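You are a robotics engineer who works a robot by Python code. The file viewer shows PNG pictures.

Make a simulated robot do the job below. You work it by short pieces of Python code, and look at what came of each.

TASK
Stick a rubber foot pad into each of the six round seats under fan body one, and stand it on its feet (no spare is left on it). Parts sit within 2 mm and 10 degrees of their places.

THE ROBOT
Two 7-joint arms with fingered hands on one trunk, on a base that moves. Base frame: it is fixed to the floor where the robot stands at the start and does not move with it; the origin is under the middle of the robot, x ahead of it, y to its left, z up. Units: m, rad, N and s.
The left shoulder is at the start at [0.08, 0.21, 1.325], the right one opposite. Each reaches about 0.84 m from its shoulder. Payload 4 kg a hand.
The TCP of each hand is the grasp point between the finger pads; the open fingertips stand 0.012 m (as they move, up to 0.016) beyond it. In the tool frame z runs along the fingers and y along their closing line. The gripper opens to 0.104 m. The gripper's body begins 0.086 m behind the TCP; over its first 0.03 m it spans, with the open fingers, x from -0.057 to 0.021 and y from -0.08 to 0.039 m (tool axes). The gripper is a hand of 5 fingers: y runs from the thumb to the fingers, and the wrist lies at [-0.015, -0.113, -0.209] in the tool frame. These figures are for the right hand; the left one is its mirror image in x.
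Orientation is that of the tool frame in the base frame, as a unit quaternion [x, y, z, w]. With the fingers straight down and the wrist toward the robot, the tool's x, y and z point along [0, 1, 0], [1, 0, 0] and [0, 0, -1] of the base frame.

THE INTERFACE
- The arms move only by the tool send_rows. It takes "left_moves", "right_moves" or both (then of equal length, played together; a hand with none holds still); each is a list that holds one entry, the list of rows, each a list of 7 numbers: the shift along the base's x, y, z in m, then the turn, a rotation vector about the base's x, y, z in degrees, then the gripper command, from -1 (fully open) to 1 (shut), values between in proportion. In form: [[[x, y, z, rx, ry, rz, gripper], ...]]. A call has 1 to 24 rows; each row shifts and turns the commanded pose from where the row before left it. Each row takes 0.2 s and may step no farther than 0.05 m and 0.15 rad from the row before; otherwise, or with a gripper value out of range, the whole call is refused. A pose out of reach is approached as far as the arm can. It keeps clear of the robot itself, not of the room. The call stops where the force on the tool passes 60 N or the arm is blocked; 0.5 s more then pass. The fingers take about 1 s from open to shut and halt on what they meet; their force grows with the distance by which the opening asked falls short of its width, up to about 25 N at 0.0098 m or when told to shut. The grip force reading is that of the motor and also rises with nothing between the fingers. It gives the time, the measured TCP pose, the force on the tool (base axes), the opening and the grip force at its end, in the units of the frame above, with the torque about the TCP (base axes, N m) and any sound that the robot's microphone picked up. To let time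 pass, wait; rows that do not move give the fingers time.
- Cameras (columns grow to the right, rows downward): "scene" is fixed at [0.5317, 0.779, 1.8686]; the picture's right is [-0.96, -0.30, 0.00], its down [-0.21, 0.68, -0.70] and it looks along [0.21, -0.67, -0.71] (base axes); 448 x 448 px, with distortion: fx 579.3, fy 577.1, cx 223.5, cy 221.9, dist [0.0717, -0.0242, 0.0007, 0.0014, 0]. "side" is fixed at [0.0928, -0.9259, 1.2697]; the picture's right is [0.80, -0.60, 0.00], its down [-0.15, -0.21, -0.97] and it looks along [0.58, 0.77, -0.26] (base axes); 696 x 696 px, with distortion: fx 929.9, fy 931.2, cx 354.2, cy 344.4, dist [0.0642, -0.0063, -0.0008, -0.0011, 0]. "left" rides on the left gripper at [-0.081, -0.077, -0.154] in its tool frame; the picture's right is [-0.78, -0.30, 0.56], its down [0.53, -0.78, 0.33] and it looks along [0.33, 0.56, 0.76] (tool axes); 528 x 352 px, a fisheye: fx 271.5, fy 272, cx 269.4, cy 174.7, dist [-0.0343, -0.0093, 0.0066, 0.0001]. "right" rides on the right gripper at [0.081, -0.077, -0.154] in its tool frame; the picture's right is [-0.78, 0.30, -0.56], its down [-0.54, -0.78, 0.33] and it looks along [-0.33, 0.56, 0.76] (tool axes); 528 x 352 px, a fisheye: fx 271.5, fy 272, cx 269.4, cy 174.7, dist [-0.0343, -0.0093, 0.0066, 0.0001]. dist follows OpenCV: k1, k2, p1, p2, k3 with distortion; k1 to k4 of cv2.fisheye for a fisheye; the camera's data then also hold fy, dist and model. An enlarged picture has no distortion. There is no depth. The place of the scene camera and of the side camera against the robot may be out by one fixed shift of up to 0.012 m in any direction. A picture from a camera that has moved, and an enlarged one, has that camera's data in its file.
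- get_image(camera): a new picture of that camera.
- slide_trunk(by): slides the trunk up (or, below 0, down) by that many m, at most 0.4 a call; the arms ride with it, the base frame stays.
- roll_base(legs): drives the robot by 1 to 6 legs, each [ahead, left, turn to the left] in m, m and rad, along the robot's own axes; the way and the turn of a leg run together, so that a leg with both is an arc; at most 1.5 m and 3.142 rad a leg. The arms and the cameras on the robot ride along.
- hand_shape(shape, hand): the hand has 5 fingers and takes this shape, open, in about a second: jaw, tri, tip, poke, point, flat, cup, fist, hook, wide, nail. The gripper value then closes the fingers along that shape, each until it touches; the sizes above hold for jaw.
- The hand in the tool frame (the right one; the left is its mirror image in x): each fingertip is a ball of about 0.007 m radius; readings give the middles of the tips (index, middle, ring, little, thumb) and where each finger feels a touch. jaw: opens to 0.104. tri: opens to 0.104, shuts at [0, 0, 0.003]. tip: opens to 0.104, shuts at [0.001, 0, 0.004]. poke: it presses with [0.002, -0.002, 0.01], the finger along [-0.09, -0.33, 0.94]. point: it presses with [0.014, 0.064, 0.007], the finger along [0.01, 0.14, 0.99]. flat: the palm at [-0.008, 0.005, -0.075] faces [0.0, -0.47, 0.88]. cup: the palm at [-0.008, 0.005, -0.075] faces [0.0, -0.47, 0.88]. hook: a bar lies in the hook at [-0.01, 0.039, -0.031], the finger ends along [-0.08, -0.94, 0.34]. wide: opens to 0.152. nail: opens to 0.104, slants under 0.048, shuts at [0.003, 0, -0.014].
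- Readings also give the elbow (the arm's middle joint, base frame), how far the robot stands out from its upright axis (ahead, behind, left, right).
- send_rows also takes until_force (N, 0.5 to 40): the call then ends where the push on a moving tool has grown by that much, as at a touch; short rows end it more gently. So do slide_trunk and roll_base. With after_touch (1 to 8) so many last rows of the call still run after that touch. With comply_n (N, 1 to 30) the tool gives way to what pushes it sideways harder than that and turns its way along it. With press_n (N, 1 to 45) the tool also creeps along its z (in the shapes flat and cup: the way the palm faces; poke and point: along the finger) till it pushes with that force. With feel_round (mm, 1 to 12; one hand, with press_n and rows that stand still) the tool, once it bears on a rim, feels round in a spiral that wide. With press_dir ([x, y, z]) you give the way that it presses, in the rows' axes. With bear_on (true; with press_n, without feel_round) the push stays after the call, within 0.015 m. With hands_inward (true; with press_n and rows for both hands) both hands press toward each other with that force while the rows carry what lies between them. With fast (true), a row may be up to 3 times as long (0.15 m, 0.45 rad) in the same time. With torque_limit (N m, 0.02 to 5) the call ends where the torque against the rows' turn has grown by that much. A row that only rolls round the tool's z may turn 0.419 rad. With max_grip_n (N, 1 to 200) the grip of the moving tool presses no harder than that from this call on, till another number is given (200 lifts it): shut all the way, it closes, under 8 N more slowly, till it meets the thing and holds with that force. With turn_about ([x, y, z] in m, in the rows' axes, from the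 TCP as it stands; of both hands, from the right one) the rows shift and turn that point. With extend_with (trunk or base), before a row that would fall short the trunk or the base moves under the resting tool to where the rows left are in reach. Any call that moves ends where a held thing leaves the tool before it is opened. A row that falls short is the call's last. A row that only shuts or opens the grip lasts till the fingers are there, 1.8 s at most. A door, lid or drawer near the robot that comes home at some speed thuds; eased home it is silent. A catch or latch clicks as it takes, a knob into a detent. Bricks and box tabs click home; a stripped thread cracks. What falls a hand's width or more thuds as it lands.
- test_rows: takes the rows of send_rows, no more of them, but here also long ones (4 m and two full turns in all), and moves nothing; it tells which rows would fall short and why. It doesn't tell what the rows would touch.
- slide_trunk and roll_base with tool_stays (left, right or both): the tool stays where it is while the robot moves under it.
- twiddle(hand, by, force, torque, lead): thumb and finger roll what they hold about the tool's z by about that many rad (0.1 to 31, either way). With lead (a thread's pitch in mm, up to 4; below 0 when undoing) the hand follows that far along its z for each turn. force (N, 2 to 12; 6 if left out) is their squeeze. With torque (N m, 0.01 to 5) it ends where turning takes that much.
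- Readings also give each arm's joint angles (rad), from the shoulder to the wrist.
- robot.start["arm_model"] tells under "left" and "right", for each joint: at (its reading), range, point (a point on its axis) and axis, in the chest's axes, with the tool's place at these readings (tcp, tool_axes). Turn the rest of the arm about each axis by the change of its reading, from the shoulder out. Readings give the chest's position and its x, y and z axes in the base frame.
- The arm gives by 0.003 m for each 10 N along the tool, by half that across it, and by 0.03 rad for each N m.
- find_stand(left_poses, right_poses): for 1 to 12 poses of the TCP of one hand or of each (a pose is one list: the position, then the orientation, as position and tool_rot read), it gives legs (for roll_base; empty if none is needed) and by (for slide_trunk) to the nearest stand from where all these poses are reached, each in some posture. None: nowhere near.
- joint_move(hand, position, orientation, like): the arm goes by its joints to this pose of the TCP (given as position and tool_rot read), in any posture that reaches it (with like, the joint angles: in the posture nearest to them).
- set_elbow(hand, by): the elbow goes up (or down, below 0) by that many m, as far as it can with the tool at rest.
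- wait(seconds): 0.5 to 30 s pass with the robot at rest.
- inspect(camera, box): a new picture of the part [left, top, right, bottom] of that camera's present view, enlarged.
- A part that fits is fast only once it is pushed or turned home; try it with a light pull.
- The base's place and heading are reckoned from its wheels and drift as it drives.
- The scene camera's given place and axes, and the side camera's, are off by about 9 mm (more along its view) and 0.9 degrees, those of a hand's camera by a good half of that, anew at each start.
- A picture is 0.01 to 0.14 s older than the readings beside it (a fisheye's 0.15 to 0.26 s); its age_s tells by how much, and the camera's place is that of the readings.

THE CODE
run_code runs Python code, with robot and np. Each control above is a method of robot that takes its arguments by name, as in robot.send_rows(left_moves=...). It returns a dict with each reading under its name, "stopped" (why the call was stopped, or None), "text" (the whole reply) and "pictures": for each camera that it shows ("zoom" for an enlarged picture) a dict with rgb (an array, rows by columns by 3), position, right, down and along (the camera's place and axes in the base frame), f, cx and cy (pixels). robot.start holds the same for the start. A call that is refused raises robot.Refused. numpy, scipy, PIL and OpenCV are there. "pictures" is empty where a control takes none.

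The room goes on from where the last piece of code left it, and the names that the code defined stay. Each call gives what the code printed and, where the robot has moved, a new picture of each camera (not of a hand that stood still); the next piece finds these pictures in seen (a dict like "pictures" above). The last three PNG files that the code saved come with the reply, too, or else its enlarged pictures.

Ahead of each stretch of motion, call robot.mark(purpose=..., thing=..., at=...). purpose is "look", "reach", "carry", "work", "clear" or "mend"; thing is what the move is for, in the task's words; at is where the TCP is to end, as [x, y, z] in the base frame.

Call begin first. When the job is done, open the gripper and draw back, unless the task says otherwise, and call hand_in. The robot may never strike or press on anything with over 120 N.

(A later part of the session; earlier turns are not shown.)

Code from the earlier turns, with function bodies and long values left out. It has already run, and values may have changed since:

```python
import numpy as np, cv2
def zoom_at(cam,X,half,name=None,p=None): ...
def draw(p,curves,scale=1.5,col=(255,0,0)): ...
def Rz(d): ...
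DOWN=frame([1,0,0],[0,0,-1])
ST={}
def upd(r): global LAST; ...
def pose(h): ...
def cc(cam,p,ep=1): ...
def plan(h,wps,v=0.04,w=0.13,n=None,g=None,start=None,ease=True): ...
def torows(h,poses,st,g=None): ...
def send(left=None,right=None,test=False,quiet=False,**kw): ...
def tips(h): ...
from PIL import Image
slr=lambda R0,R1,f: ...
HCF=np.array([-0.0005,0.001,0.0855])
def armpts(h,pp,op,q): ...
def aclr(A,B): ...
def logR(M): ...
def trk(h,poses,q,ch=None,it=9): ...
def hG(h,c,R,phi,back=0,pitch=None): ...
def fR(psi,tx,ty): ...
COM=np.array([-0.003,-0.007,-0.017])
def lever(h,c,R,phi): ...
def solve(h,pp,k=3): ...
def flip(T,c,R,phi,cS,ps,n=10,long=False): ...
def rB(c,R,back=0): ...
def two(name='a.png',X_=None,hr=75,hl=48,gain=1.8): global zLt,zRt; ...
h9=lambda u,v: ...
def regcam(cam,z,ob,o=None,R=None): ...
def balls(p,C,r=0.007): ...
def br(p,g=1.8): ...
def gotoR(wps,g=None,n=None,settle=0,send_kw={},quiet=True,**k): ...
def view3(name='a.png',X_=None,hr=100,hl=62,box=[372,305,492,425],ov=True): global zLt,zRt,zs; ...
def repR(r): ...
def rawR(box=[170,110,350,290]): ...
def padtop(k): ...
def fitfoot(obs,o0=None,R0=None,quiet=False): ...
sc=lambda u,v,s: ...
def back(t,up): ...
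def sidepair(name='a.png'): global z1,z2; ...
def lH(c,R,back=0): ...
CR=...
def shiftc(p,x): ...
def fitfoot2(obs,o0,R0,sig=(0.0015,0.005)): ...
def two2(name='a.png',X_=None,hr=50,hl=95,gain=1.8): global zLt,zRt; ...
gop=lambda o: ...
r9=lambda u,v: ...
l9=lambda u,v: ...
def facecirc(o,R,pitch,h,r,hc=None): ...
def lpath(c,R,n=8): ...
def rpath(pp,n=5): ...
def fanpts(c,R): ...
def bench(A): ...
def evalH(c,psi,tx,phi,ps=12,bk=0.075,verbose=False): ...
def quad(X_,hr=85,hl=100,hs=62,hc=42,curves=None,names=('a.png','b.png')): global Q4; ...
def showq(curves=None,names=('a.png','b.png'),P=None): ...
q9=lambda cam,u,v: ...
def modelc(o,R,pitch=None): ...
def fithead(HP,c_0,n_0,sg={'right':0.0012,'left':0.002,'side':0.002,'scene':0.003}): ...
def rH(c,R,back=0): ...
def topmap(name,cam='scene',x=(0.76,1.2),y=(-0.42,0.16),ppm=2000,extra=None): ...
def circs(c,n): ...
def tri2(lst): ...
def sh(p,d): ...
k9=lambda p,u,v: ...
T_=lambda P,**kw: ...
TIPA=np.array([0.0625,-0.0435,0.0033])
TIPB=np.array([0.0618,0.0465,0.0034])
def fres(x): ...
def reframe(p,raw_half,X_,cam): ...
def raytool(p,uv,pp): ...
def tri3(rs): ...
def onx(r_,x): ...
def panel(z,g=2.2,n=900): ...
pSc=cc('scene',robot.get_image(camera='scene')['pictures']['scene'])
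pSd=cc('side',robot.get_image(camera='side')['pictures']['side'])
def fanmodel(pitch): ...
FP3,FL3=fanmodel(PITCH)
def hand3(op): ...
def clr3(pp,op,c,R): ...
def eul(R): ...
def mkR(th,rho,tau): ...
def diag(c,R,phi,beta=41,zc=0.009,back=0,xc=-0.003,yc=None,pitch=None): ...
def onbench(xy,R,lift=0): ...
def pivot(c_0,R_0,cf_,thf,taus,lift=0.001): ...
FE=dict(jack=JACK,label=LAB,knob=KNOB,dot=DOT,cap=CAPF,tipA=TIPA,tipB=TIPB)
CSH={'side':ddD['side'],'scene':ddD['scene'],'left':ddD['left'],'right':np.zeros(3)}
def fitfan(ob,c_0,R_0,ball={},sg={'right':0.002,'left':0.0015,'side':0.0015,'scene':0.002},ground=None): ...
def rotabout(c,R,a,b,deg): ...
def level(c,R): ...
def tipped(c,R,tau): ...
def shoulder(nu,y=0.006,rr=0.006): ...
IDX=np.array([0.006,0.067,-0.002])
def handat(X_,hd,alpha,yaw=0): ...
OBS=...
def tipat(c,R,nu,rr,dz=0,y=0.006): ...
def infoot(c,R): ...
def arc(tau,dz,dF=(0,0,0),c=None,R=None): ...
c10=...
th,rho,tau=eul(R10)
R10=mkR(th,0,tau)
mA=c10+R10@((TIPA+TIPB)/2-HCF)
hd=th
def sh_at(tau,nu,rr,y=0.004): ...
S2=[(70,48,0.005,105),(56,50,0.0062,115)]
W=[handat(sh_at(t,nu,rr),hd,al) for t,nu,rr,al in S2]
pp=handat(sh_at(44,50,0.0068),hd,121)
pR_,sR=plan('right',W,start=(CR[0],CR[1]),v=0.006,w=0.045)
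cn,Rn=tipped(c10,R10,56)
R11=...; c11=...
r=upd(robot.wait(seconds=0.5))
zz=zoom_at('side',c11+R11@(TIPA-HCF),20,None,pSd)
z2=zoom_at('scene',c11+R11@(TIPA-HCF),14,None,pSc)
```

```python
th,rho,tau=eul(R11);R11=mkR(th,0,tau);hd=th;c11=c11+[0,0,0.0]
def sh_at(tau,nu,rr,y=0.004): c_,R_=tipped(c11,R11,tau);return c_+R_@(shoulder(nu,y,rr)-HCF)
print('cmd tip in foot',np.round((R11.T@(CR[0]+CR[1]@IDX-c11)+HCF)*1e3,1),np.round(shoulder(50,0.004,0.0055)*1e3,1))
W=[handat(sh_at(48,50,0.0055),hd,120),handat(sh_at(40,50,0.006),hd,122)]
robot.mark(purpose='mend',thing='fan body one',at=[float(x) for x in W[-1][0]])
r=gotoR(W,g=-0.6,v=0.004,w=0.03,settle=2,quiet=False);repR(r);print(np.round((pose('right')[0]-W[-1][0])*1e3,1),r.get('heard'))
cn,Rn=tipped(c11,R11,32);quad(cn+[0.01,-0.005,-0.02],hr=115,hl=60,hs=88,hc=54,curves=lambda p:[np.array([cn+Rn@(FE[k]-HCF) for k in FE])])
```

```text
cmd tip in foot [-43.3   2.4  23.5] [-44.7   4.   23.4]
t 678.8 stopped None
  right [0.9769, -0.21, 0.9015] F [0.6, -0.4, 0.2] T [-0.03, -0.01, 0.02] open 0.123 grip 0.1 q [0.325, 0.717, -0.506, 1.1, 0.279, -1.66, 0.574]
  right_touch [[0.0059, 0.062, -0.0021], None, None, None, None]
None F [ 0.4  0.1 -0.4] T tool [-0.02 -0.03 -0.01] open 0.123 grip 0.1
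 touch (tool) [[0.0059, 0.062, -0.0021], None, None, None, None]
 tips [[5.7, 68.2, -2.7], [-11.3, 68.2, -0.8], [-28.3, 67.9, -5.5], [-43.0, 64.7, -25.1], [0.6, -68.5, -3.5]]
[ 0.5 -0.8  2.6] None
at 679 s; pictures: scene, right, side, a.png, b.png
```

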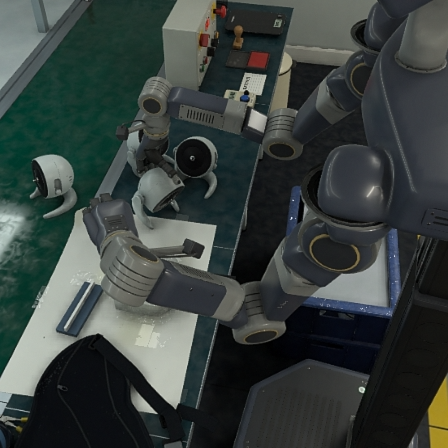

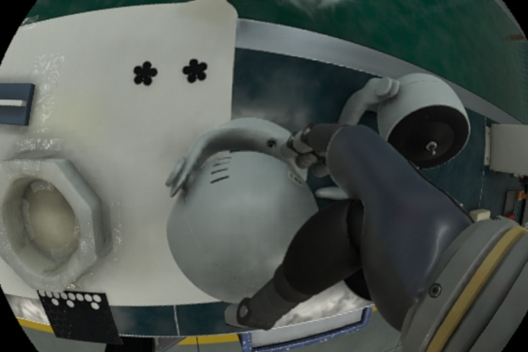

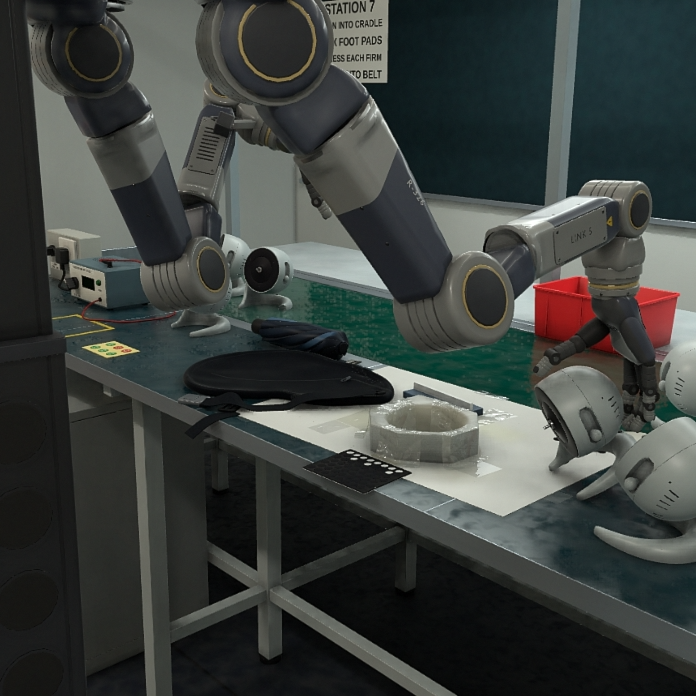

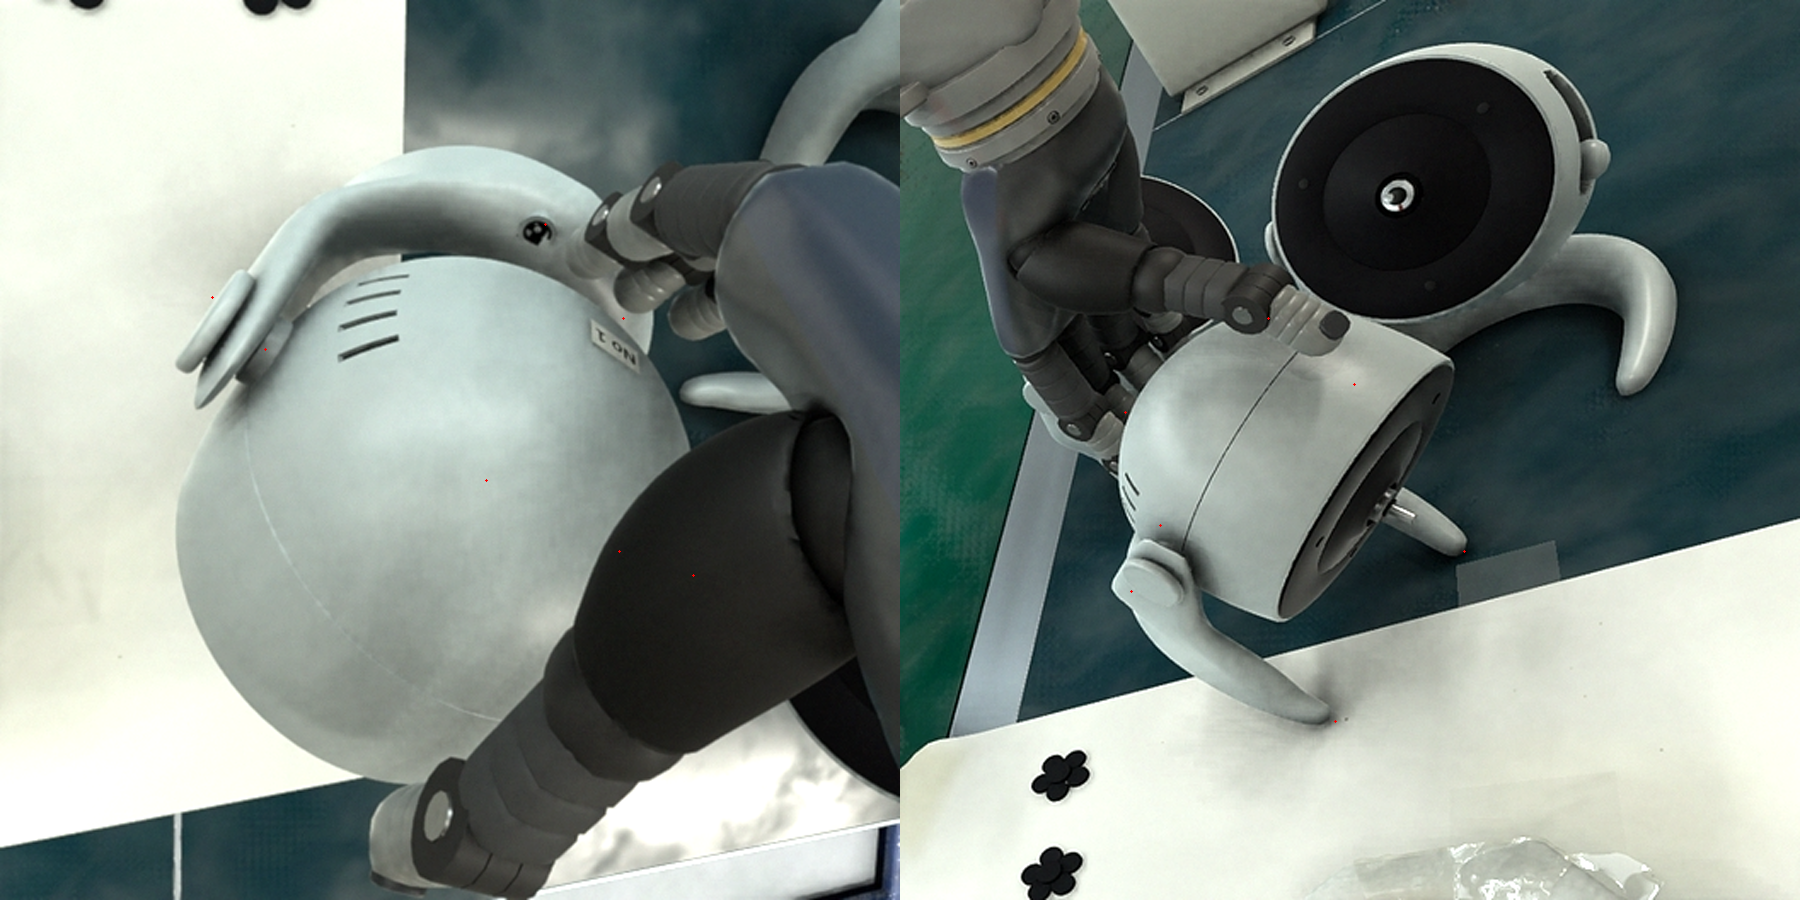

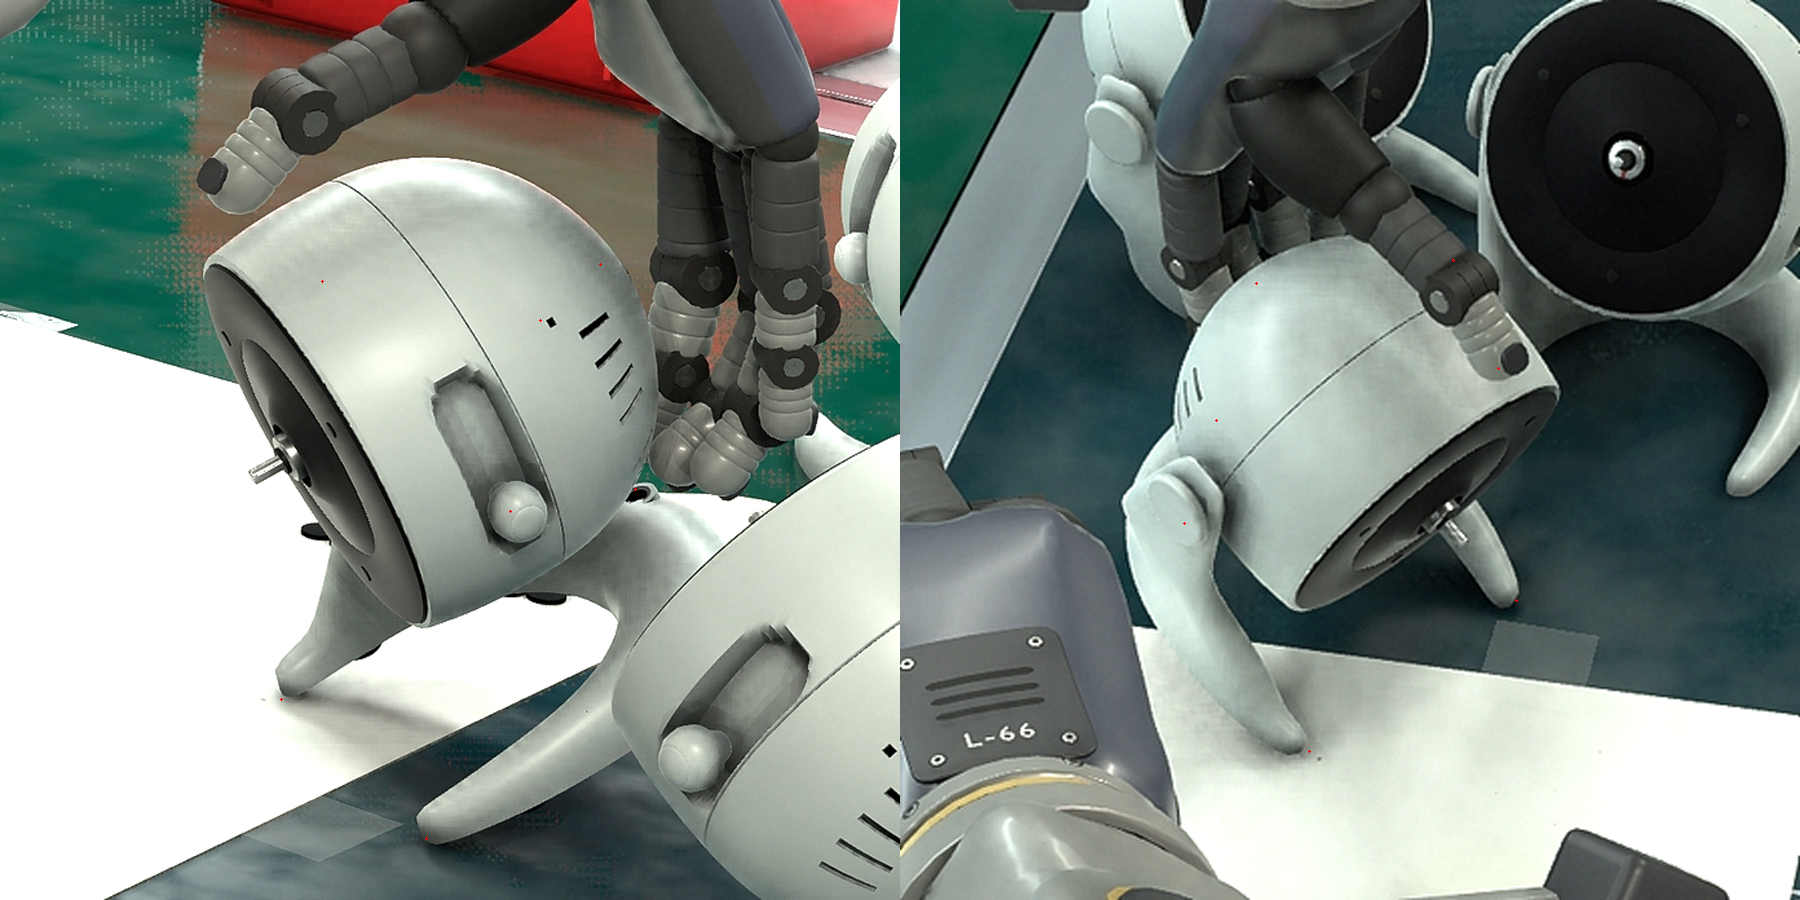

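```python
c12,R12,d12=fitfan({'right':dict(jack=(536,231),label=(615,347),cap=(207,322)),'left':dict(cap=(250,585),tipA=(427,718),tipB=(560,549)),'side':dict(knob=(517,511),dot=(551,322),tipA=(287,692),tipB=(428,838)),'scene':dict(cap=(272,508),tipA=(398,748),tipB=(610,600))},cn,Rn,
 ball={'right':[(350,285),(470,256),(600,308),(688,445)],'left':[(219,470),(245,380),(320,322)],'side':[(380,163),(450,158),(560,205),(635,290),(655,400)],'scene':[(274,430),(310,315),(400,247)]})
infoot(c12,R12);th,rho,tau=eul(R12);R12=mkR(th,0,tau);hd=th
Xc=CR[0]+CR[1]@IDX;off=Rz(hd).T@(Xc-c12);print('cmd tip from ball centre (heading axes)',np.round(off*1e3,1),'actual',np.round(Rz(hd).T@(tips('right')[0]-c12)*1e3,1))
W=[]
for t,dy,ex in((tau-6,-0.002,0),(16,-0.005,0),(8,-0.007,0),(0,-0.007,0),(0,-0.007,-0.006)):
    c_,R_=tipped(c12,R12,t);pp=handat(c_+Rz(hd)@(off+[ex,dy,0]),hd,122 if t>10 else 121);W.append(pp)
    k=clr3(pp,0.122,c_,R_);print(round(t),np.round(c_,3),np.round(pp[0],3),{a:(float(b[0]),b[1]) for a,b in k.items() if isinstance(b,tuple)},k['foot'],round(aclr(armpts('right',pp,0.122,np.array(ST['right_joint angles'])),OBS),3),round(aclr(np.c_[c_+FP3[:,:3]@R_.T,FP3[:,3]],OBS),3))
pR_,sR=plan('right',W,start=(CR[0],CR[1]),v=0.005,w=0.045);print(len(pR_));send(right=torows('right',pR_,sR,-0.6),test=True)
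```

```text
rms 1.0 max 2.4 {'left': [-1.9, -0.6, -3.7], 'right': [-2.4, 3.7, -0.6], 'scene': [2.4, 0.3, 0.8], 'side': [1.9, -0.6, 2.6]}
c [ 0.9767 -0.2027  0.8824] heading/roll/tilt [154.2  -1.   33.2] tips [ 0.9899 -0.1577  0.7799] [ 0.9511 -0.2389  0.7789]
tips in foot [[-45.1, 2.2, 39.0], [-43.5, 19.2, 38.5], [-47.8, 36.2, 41.0]]
 touch in foot [-42.    1.9  44.4]
cmd tip from ball centre (heading axes) [-60.4   0.  -17.3] actual [-62.8   1.  -14.5]
27 [ 0.986 -0.207  0.881] [ 0.987 -0.212  0.898] {'index': (-2.9, 'head'), 'middle': (0.2, 'head'), 'ring': (7.1, 'head'), 'little': (22.8, 'head'), 'thumb': (13.1, 'rim'), 'thenar': (14.9, 'head'), 'body': (23.5, 'head')} 13.5 0.057 0.033
16 [ 1.004 -0.216  0.876] [ 1.006 -0.218  0.892] {'index': (-2.8, 'head'), 'middle': (-0.5, 'head'), 'ring': (5.8, 'head'), 'little': (21.2, 'head'), 'thumb': (9.6, 'rim'), 'thenar': (14.2, 'rim'), 'body': (23.4, 'head')} 25.4 0.058 0.03
8 [ 1.016 -0.221  0.869] [ 1.018 -0.221  0.885] {'index': (-2.9, 'head'), 'middle': (-1.1, 'head'), 'ring': (4.7, 'head'), 'little': (19.9, 'head'), 'thumb': (8.9, 'rim'), 'thenar': (10.2, 'rim'), 'body': (22.3, 'head')} 34.3 0.051 0.028
0 [ 1.026 -0.227  0.862] [ 1.029 -0.227  0.877] {'index': (-2.9, 'head'), 'middle': (-1.1, 'head'), 'ring': (4.7, 'head'), 'little': (19.9, 'head'), 'thumb': (10.6, 'rim'), 'thenar': (8.9, 'rim'), 'body': (22.3, 'head')} 43.1 0.044 0.028
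0 [ 1.026 -0.227  0.862] [ 1.034 -0.229  0.877] {'index': (3.1, 'head'), 'middle': (4.8, 'head'), 'ring': (10.2, 'head'), 'little': (25.0, 'head'), 'thumb': (6.2, 'rim'), 'thenar': (6.7, 'rim'), 'body': (23.2, 'head')} 46.0 0.041 0.028
15
every row is in reach
right fingertips at the last pose, as now bent (base frame): [[1.091, -0.25, 0.846], [1.082, -0.265, 0.844], [1.077, -0.281, 0.847], [1.077, -0.298, 0.866], [0.983, -0.205, 0.915]]
at 679 s; pictures: scene, side
```

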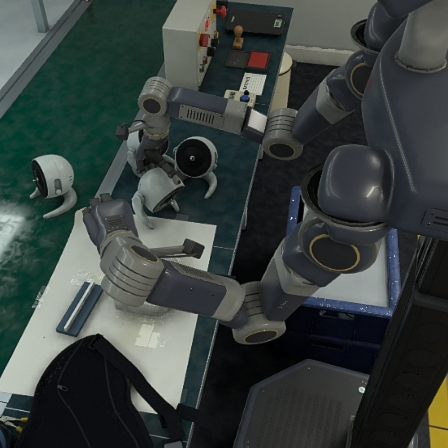

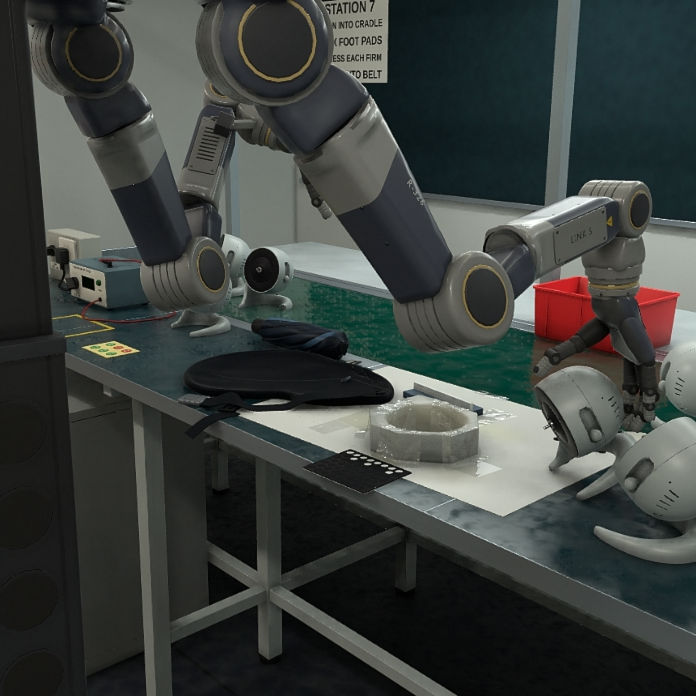

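```python
W=[]
for t,dy,dz in((tau-6,-0.002,0.0005),(16,-0.005,0.002),(8,-0.006,0.003),(1,-0.006,0.005)):
    c_,R_=tipped(c12,R12,t);W.append(handat(c_+Rz(hd)@(off+[0,dy,dz]),hd,122))
robot.mark(purpose='mend',thing='fan body one',at=[float(x) for x in W[-1][0]])
r=gotoR(W,g=-0.6,v=0.0042,w=0.045,settle=2,quiet=False);repR(r);print(np.round((pose('right')[0]-W[-1][0])*1e3,1),r.get('heard'))
cn,Rn=tipped(c12,R12,0);cn=cn+[0,0,0.005];quad(cn+[0.0,0.0,-0.03],hr=115,hl=55,hs=80,hc=50,curves=lambda p:[np.array([cn+Rn@(FE[k]-HCF) for k in FE])])
```

```text
t 682.3 stopped None
  right [1.0278, -0.227, 0.8845] F [0.6, -0.1, -0.8] T [0.03, 0.0, -0.01] open 0.1231 grip 0.1 q [0.255, 0.89, -0.471, 0.738, 0.318, -1.487, 0.508]
None F [ 0.4 -0.6  0.1] T tool [ 0.01  0.03 -0.01] open 0.1231 grip 0.1
 touch (tool) None
 tips [[6.4, 67.1, -2.4], [-11.3, 68.2, -0.8], [-28.3, 67.9, -5.5], [-43.0, 64.7, -25.1], [0.6, -68.5, -3.5]]
[0.4 0.  0.4] None
at 682 s; pictures: scene, right, side, a.png, b.png
```

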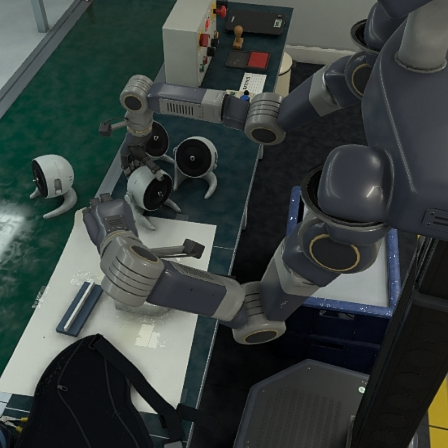

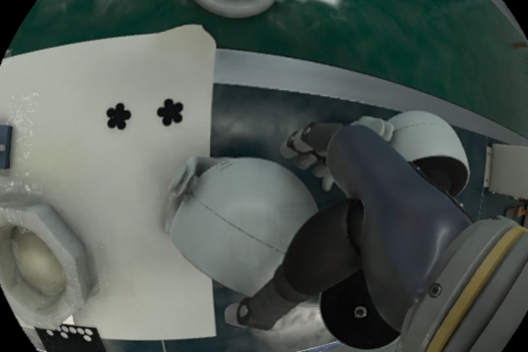

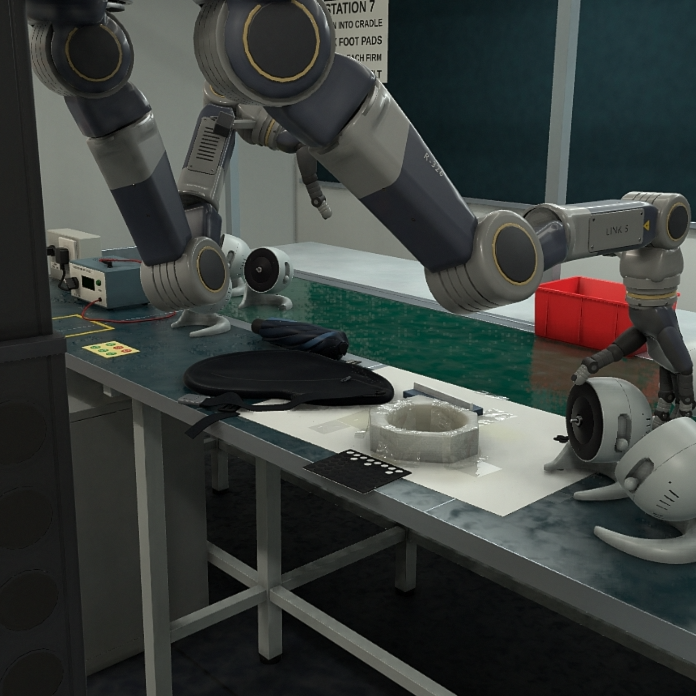

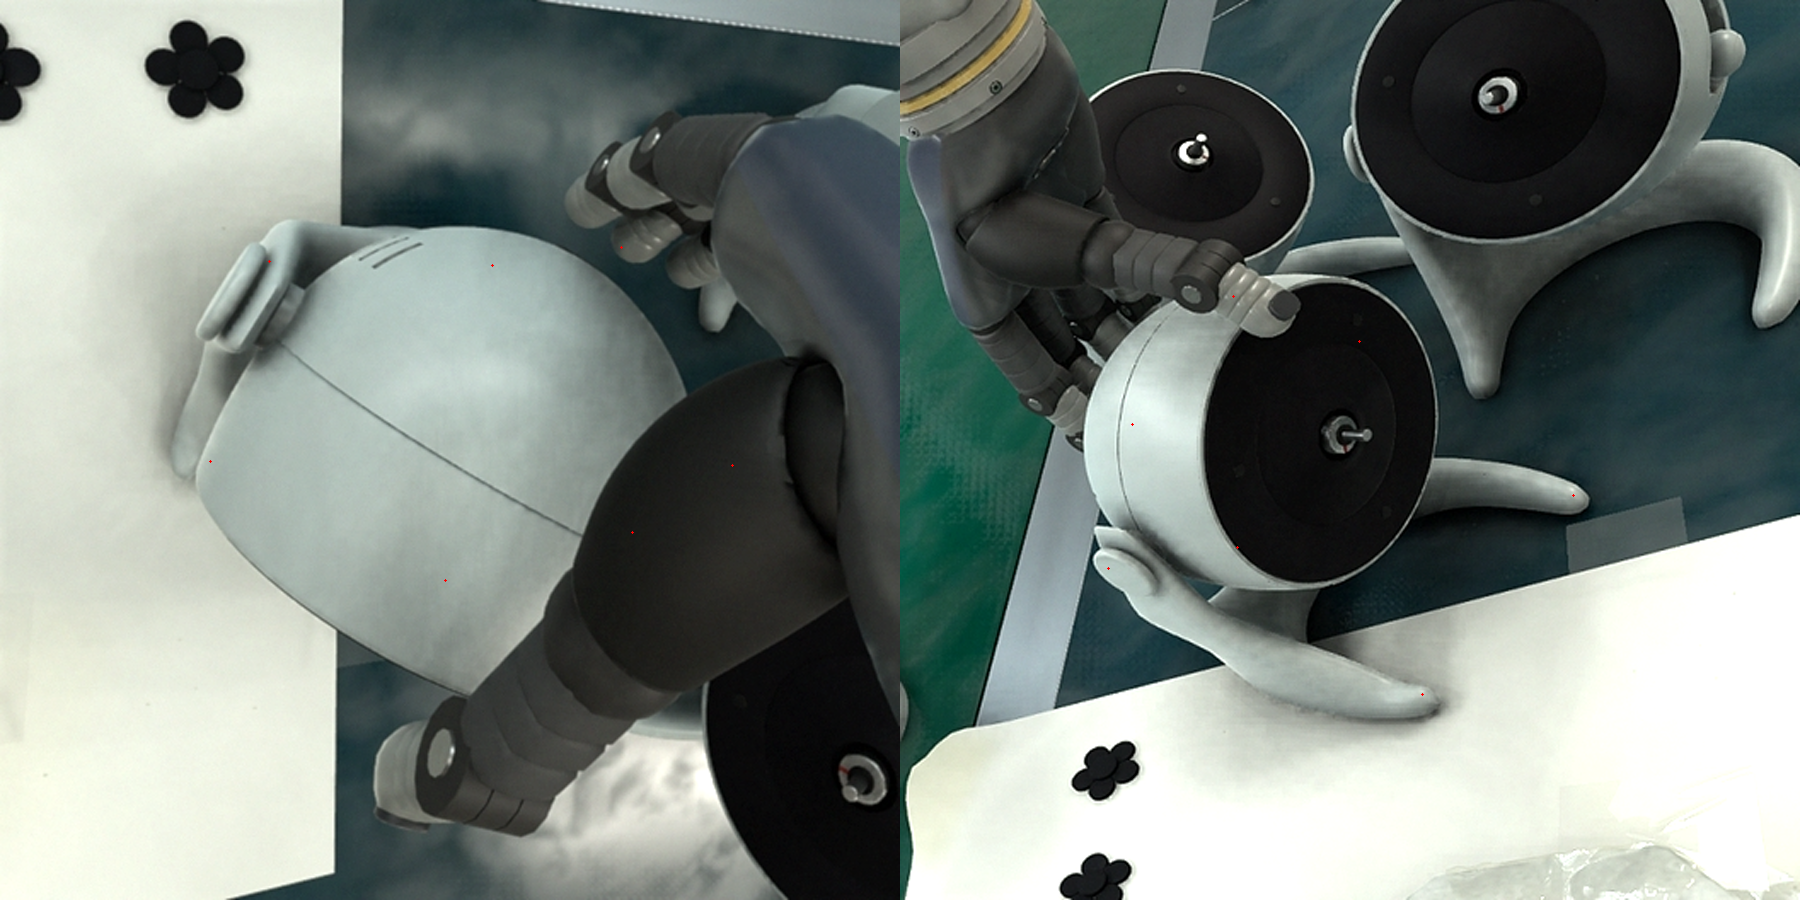

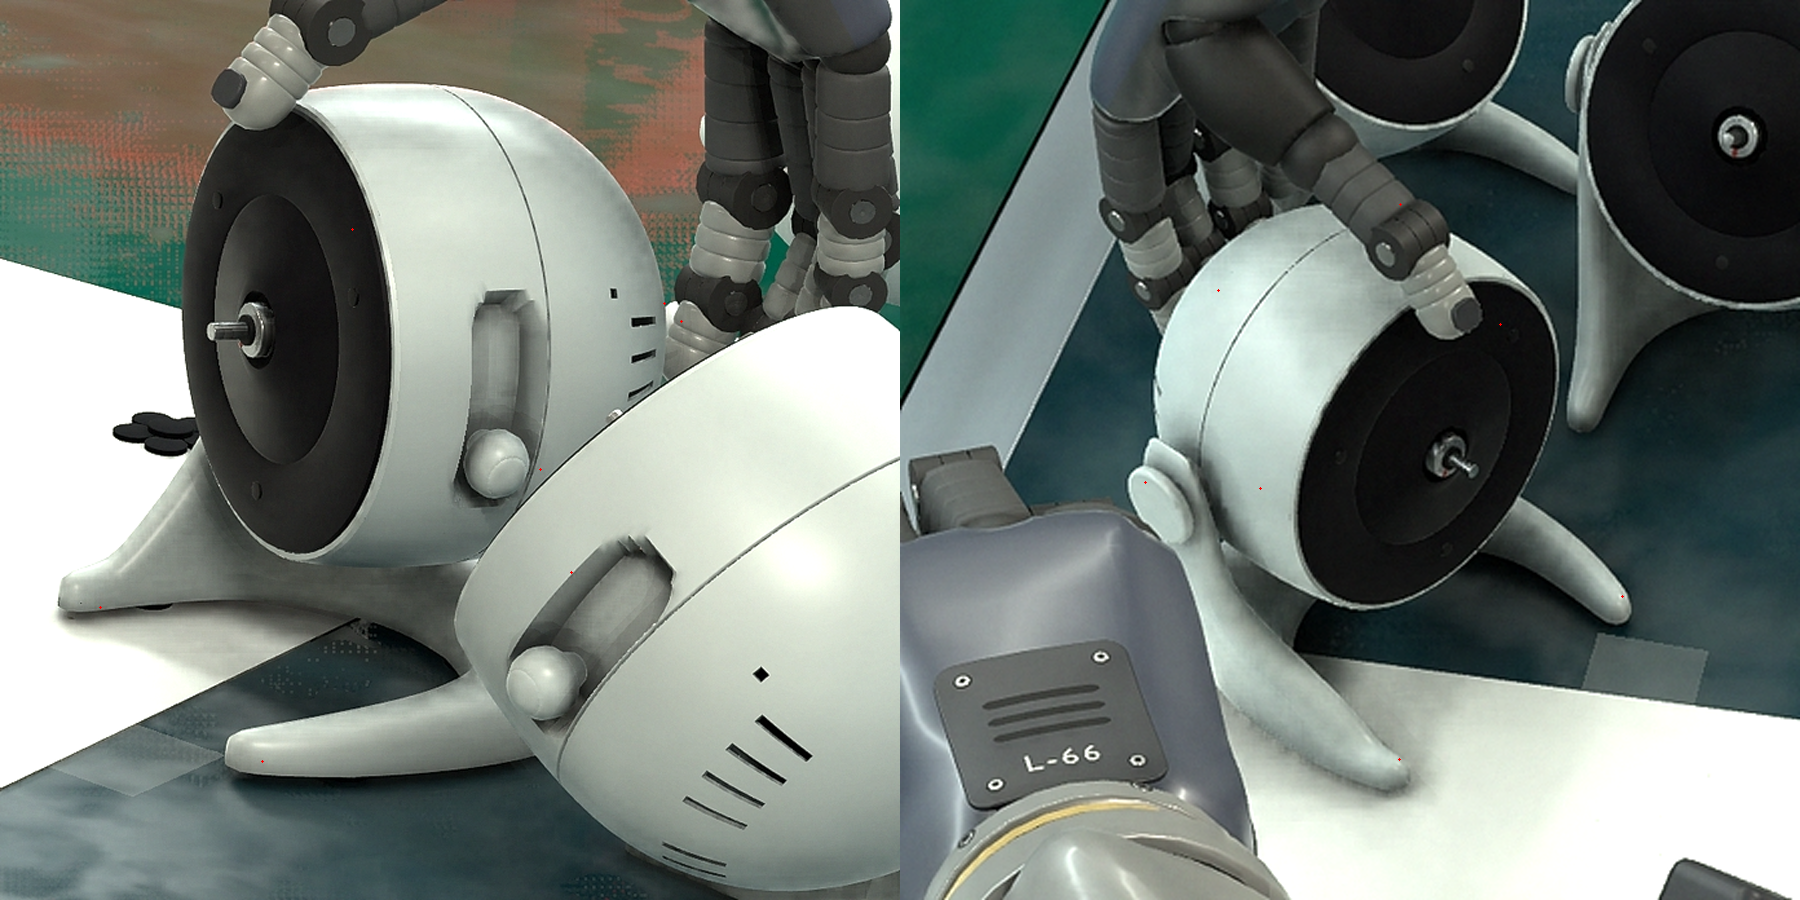

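```python
c13,R13,d13=fitfan({'left':dict(cap=(222,575),tipA=(535,705),tipB=(685,500)),'side':dict(knob=(497,464),dot=(614,293),tipA=(66,600),tipB=(232,760)),'scene':dict(cap=(258,503),tipA=(505,778),tipB=(726,612))},cn,Rn,
 ball={'right':[(400,235),(470,227),(580,262),(680,385)],'side':[(500,100),(590,160),(655,260)],'scene':[(255,370),(290,275),(370,215)]})
p_,R_=CR;b_=Rz(hd)[:,0]
Wc=[(p_-b_*0.003+[0,0,0.025],R_),(p_+[0,0,0.075],slr(R_,DOWN,0.12)),(np.array([0.92,-0.24,1.06]),slr(R_,DOWN,0.75)),(np.array([0.85,-0.24,1.08]),DOWN)]
pR_,sR=plan('right',Wc,start=(CR[0],CR[1]),v=0.03,w=0.12)
cl=[min(float(v[0]) for k,v in clr3(pp,0.125,c13,R13).items() if isinstance(v,tuple)) for pp in [(p_,R_)]+pR_];print(cl)
w,m,el_,Q=trk('right',pR_,np.array(ST['right_joint angles']));print(w,m,[round(aclr(armpts('right',pp,0.13,q),OBS),3) for pp,q in zip(pR_,Q)])
if min(cl[1:])>3 and w<0.003:
    robot.mark(purpose='clear',thing='fan body one',at=[float(x) for x in Wc[-1][0]])
    r=gotoR(Wc,g=-0.7,v=0.03,w=0.12,quiet=False);repR(r);print(r.get('heard'))
```

```text
rms 0.46 max 1.4 {'left': [0.1, -0.2, 0.2], 'right': [0.6, 1.6, -0.4], 'scene': [-1.3, -1.4, 0.3], 'side': [0.2, 0.1, -0.1]}
c [ 1.0197 -0.2179  0.8673] heading/roll/tilt [155.6   0.3   1.8] tips [ 0.983  -0.1529  0.7828] [ 0.9464 -0.2351  0.7835]
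[6.2, 9.5, 14.9, 27.7, 45.5, 61.0, 76.4, 92.9, 110.6, 129.3, 145.3, 161.6, 169.1]
3.0938215937972678e-12 0.25709882394314953 [np.float64(0.042), np.float64(0.046), np.float64(0.058), np.float64(0.075), np.float64(0.094), np.float64(0.113), np.float64(0.12), np.float64(0.127), np.float64(0.136), np.float64(0.145), np.float64(0.155), np.float64(0.16)]
t 685.2 stopped None
  right [0.8529, -0.2427, 1.0792] F [-0.5, 1.4, -0.9] T [0.01, -0.01, 0.03] open 0.1291 grip 0.0 q [0.745, 0.421, -0.56, 2.248, 0.339, -1.918, 0.075]
None F [-0.5  1.4 -0.9] T tool [-0.01  0.01 -0.03] open 0.1291 grip 0.0
 touch (tool) None
 tips [[5.5, 70.3, -4.8], [-11.5, 71.1, -2.8], [-27.6, 72.4, -6.8], [-43.1, 65.9, -25.5], [0.4, -72.4, -6.3]]
None
at 685 s; pictures: scene, right, side
```

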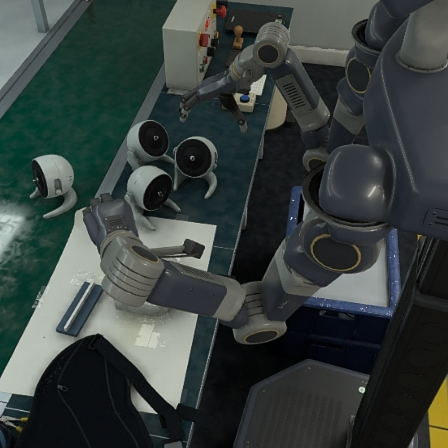

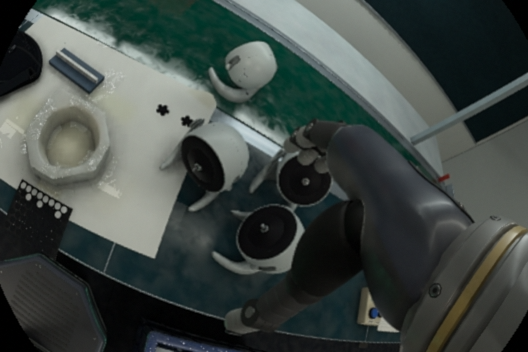

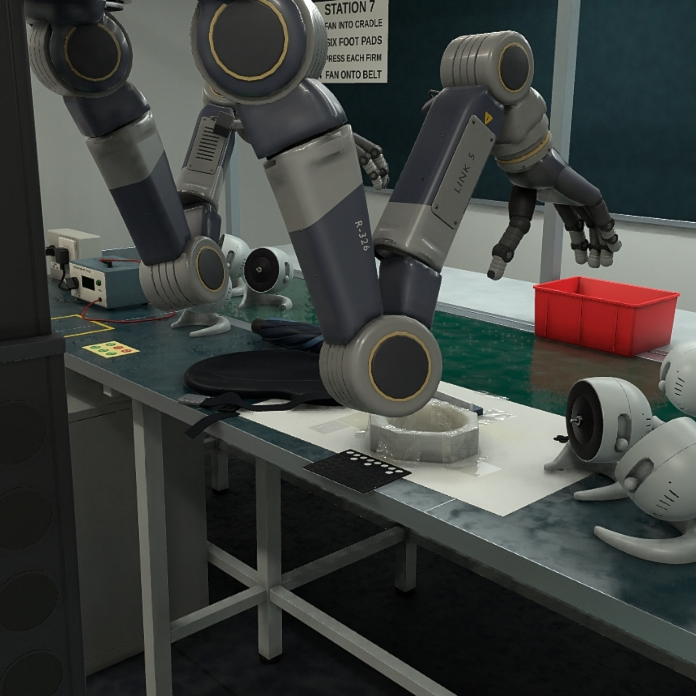

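```python
r=upd(robot.wait(seconds=1.0));print(r.get('heard'))
pr_={k:robot.get_image(camera=k)['pictures'][k] for k in('scene','side','left','right')};PC={k:sh(cc(k,pr_[k]),CSH[k]) for k in pr_}
R14=mkR(155.6,0,0);o14=np.array([c13[0],c13[1],0.7825])-R14@[-0.0005-0.002,0.001,0]
pads=np.array([o14+R14@padtop(k) for k in range(6)]);print(np.round(pads,3))
z1=zoom_at('side',o14+R14@[0.01,-0.02,0.005],42,None,PC['side']);z2=zoom_at('right',o14+R14@[0.01,0,0.0],42,None,PC['right'])
Image.fromarray(np.hstack([draw(br(sh(cc('side',z1),CSH['side'])),[pads],900/z1['rgb'].shape[0])[:900,:900],panel(z2,2.0)])).save('a.png')
z3=zoom_at('right',np.array([0.96,-0.12,0.78]),115,None,PC['right']);z4=zoom_at('left',np.array([0.97,-0.12,0.78]),105,None,PC['left'])
Image.fromarray(np.hstack([panel(z3,1.6),panel(z4,1.4)])).save('b.png')
s0=robot.start['pictures']
def ov(a,b): a_=a.mean(2);b_=b.mean(2);return np.clip(np.dstack([a_,b_,b_])*1.5,0,255).astype(np.uint8)
Image.fromarray(np.hstack([cv2.resize(ov(s0[k]['rgb'],pr_[k]['rgb']),(900,900),interpolation=cv2.INTER_CUBIC) for k in('scene','side')])).save('c.png')
```

```text
None
[[ 0.967 -0.247  0.781]
 [ 1.023 -0.259  0.781]
 [ 1.056 -0.234  0.781]
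 [ 1.038 -0.225  0.781]
 [ 1.053 -0.193  0.781]
 [ 1.006 -0.157  0.781]]
at 686 s; pictures: scene, side, a.png, b.png, c.png
```

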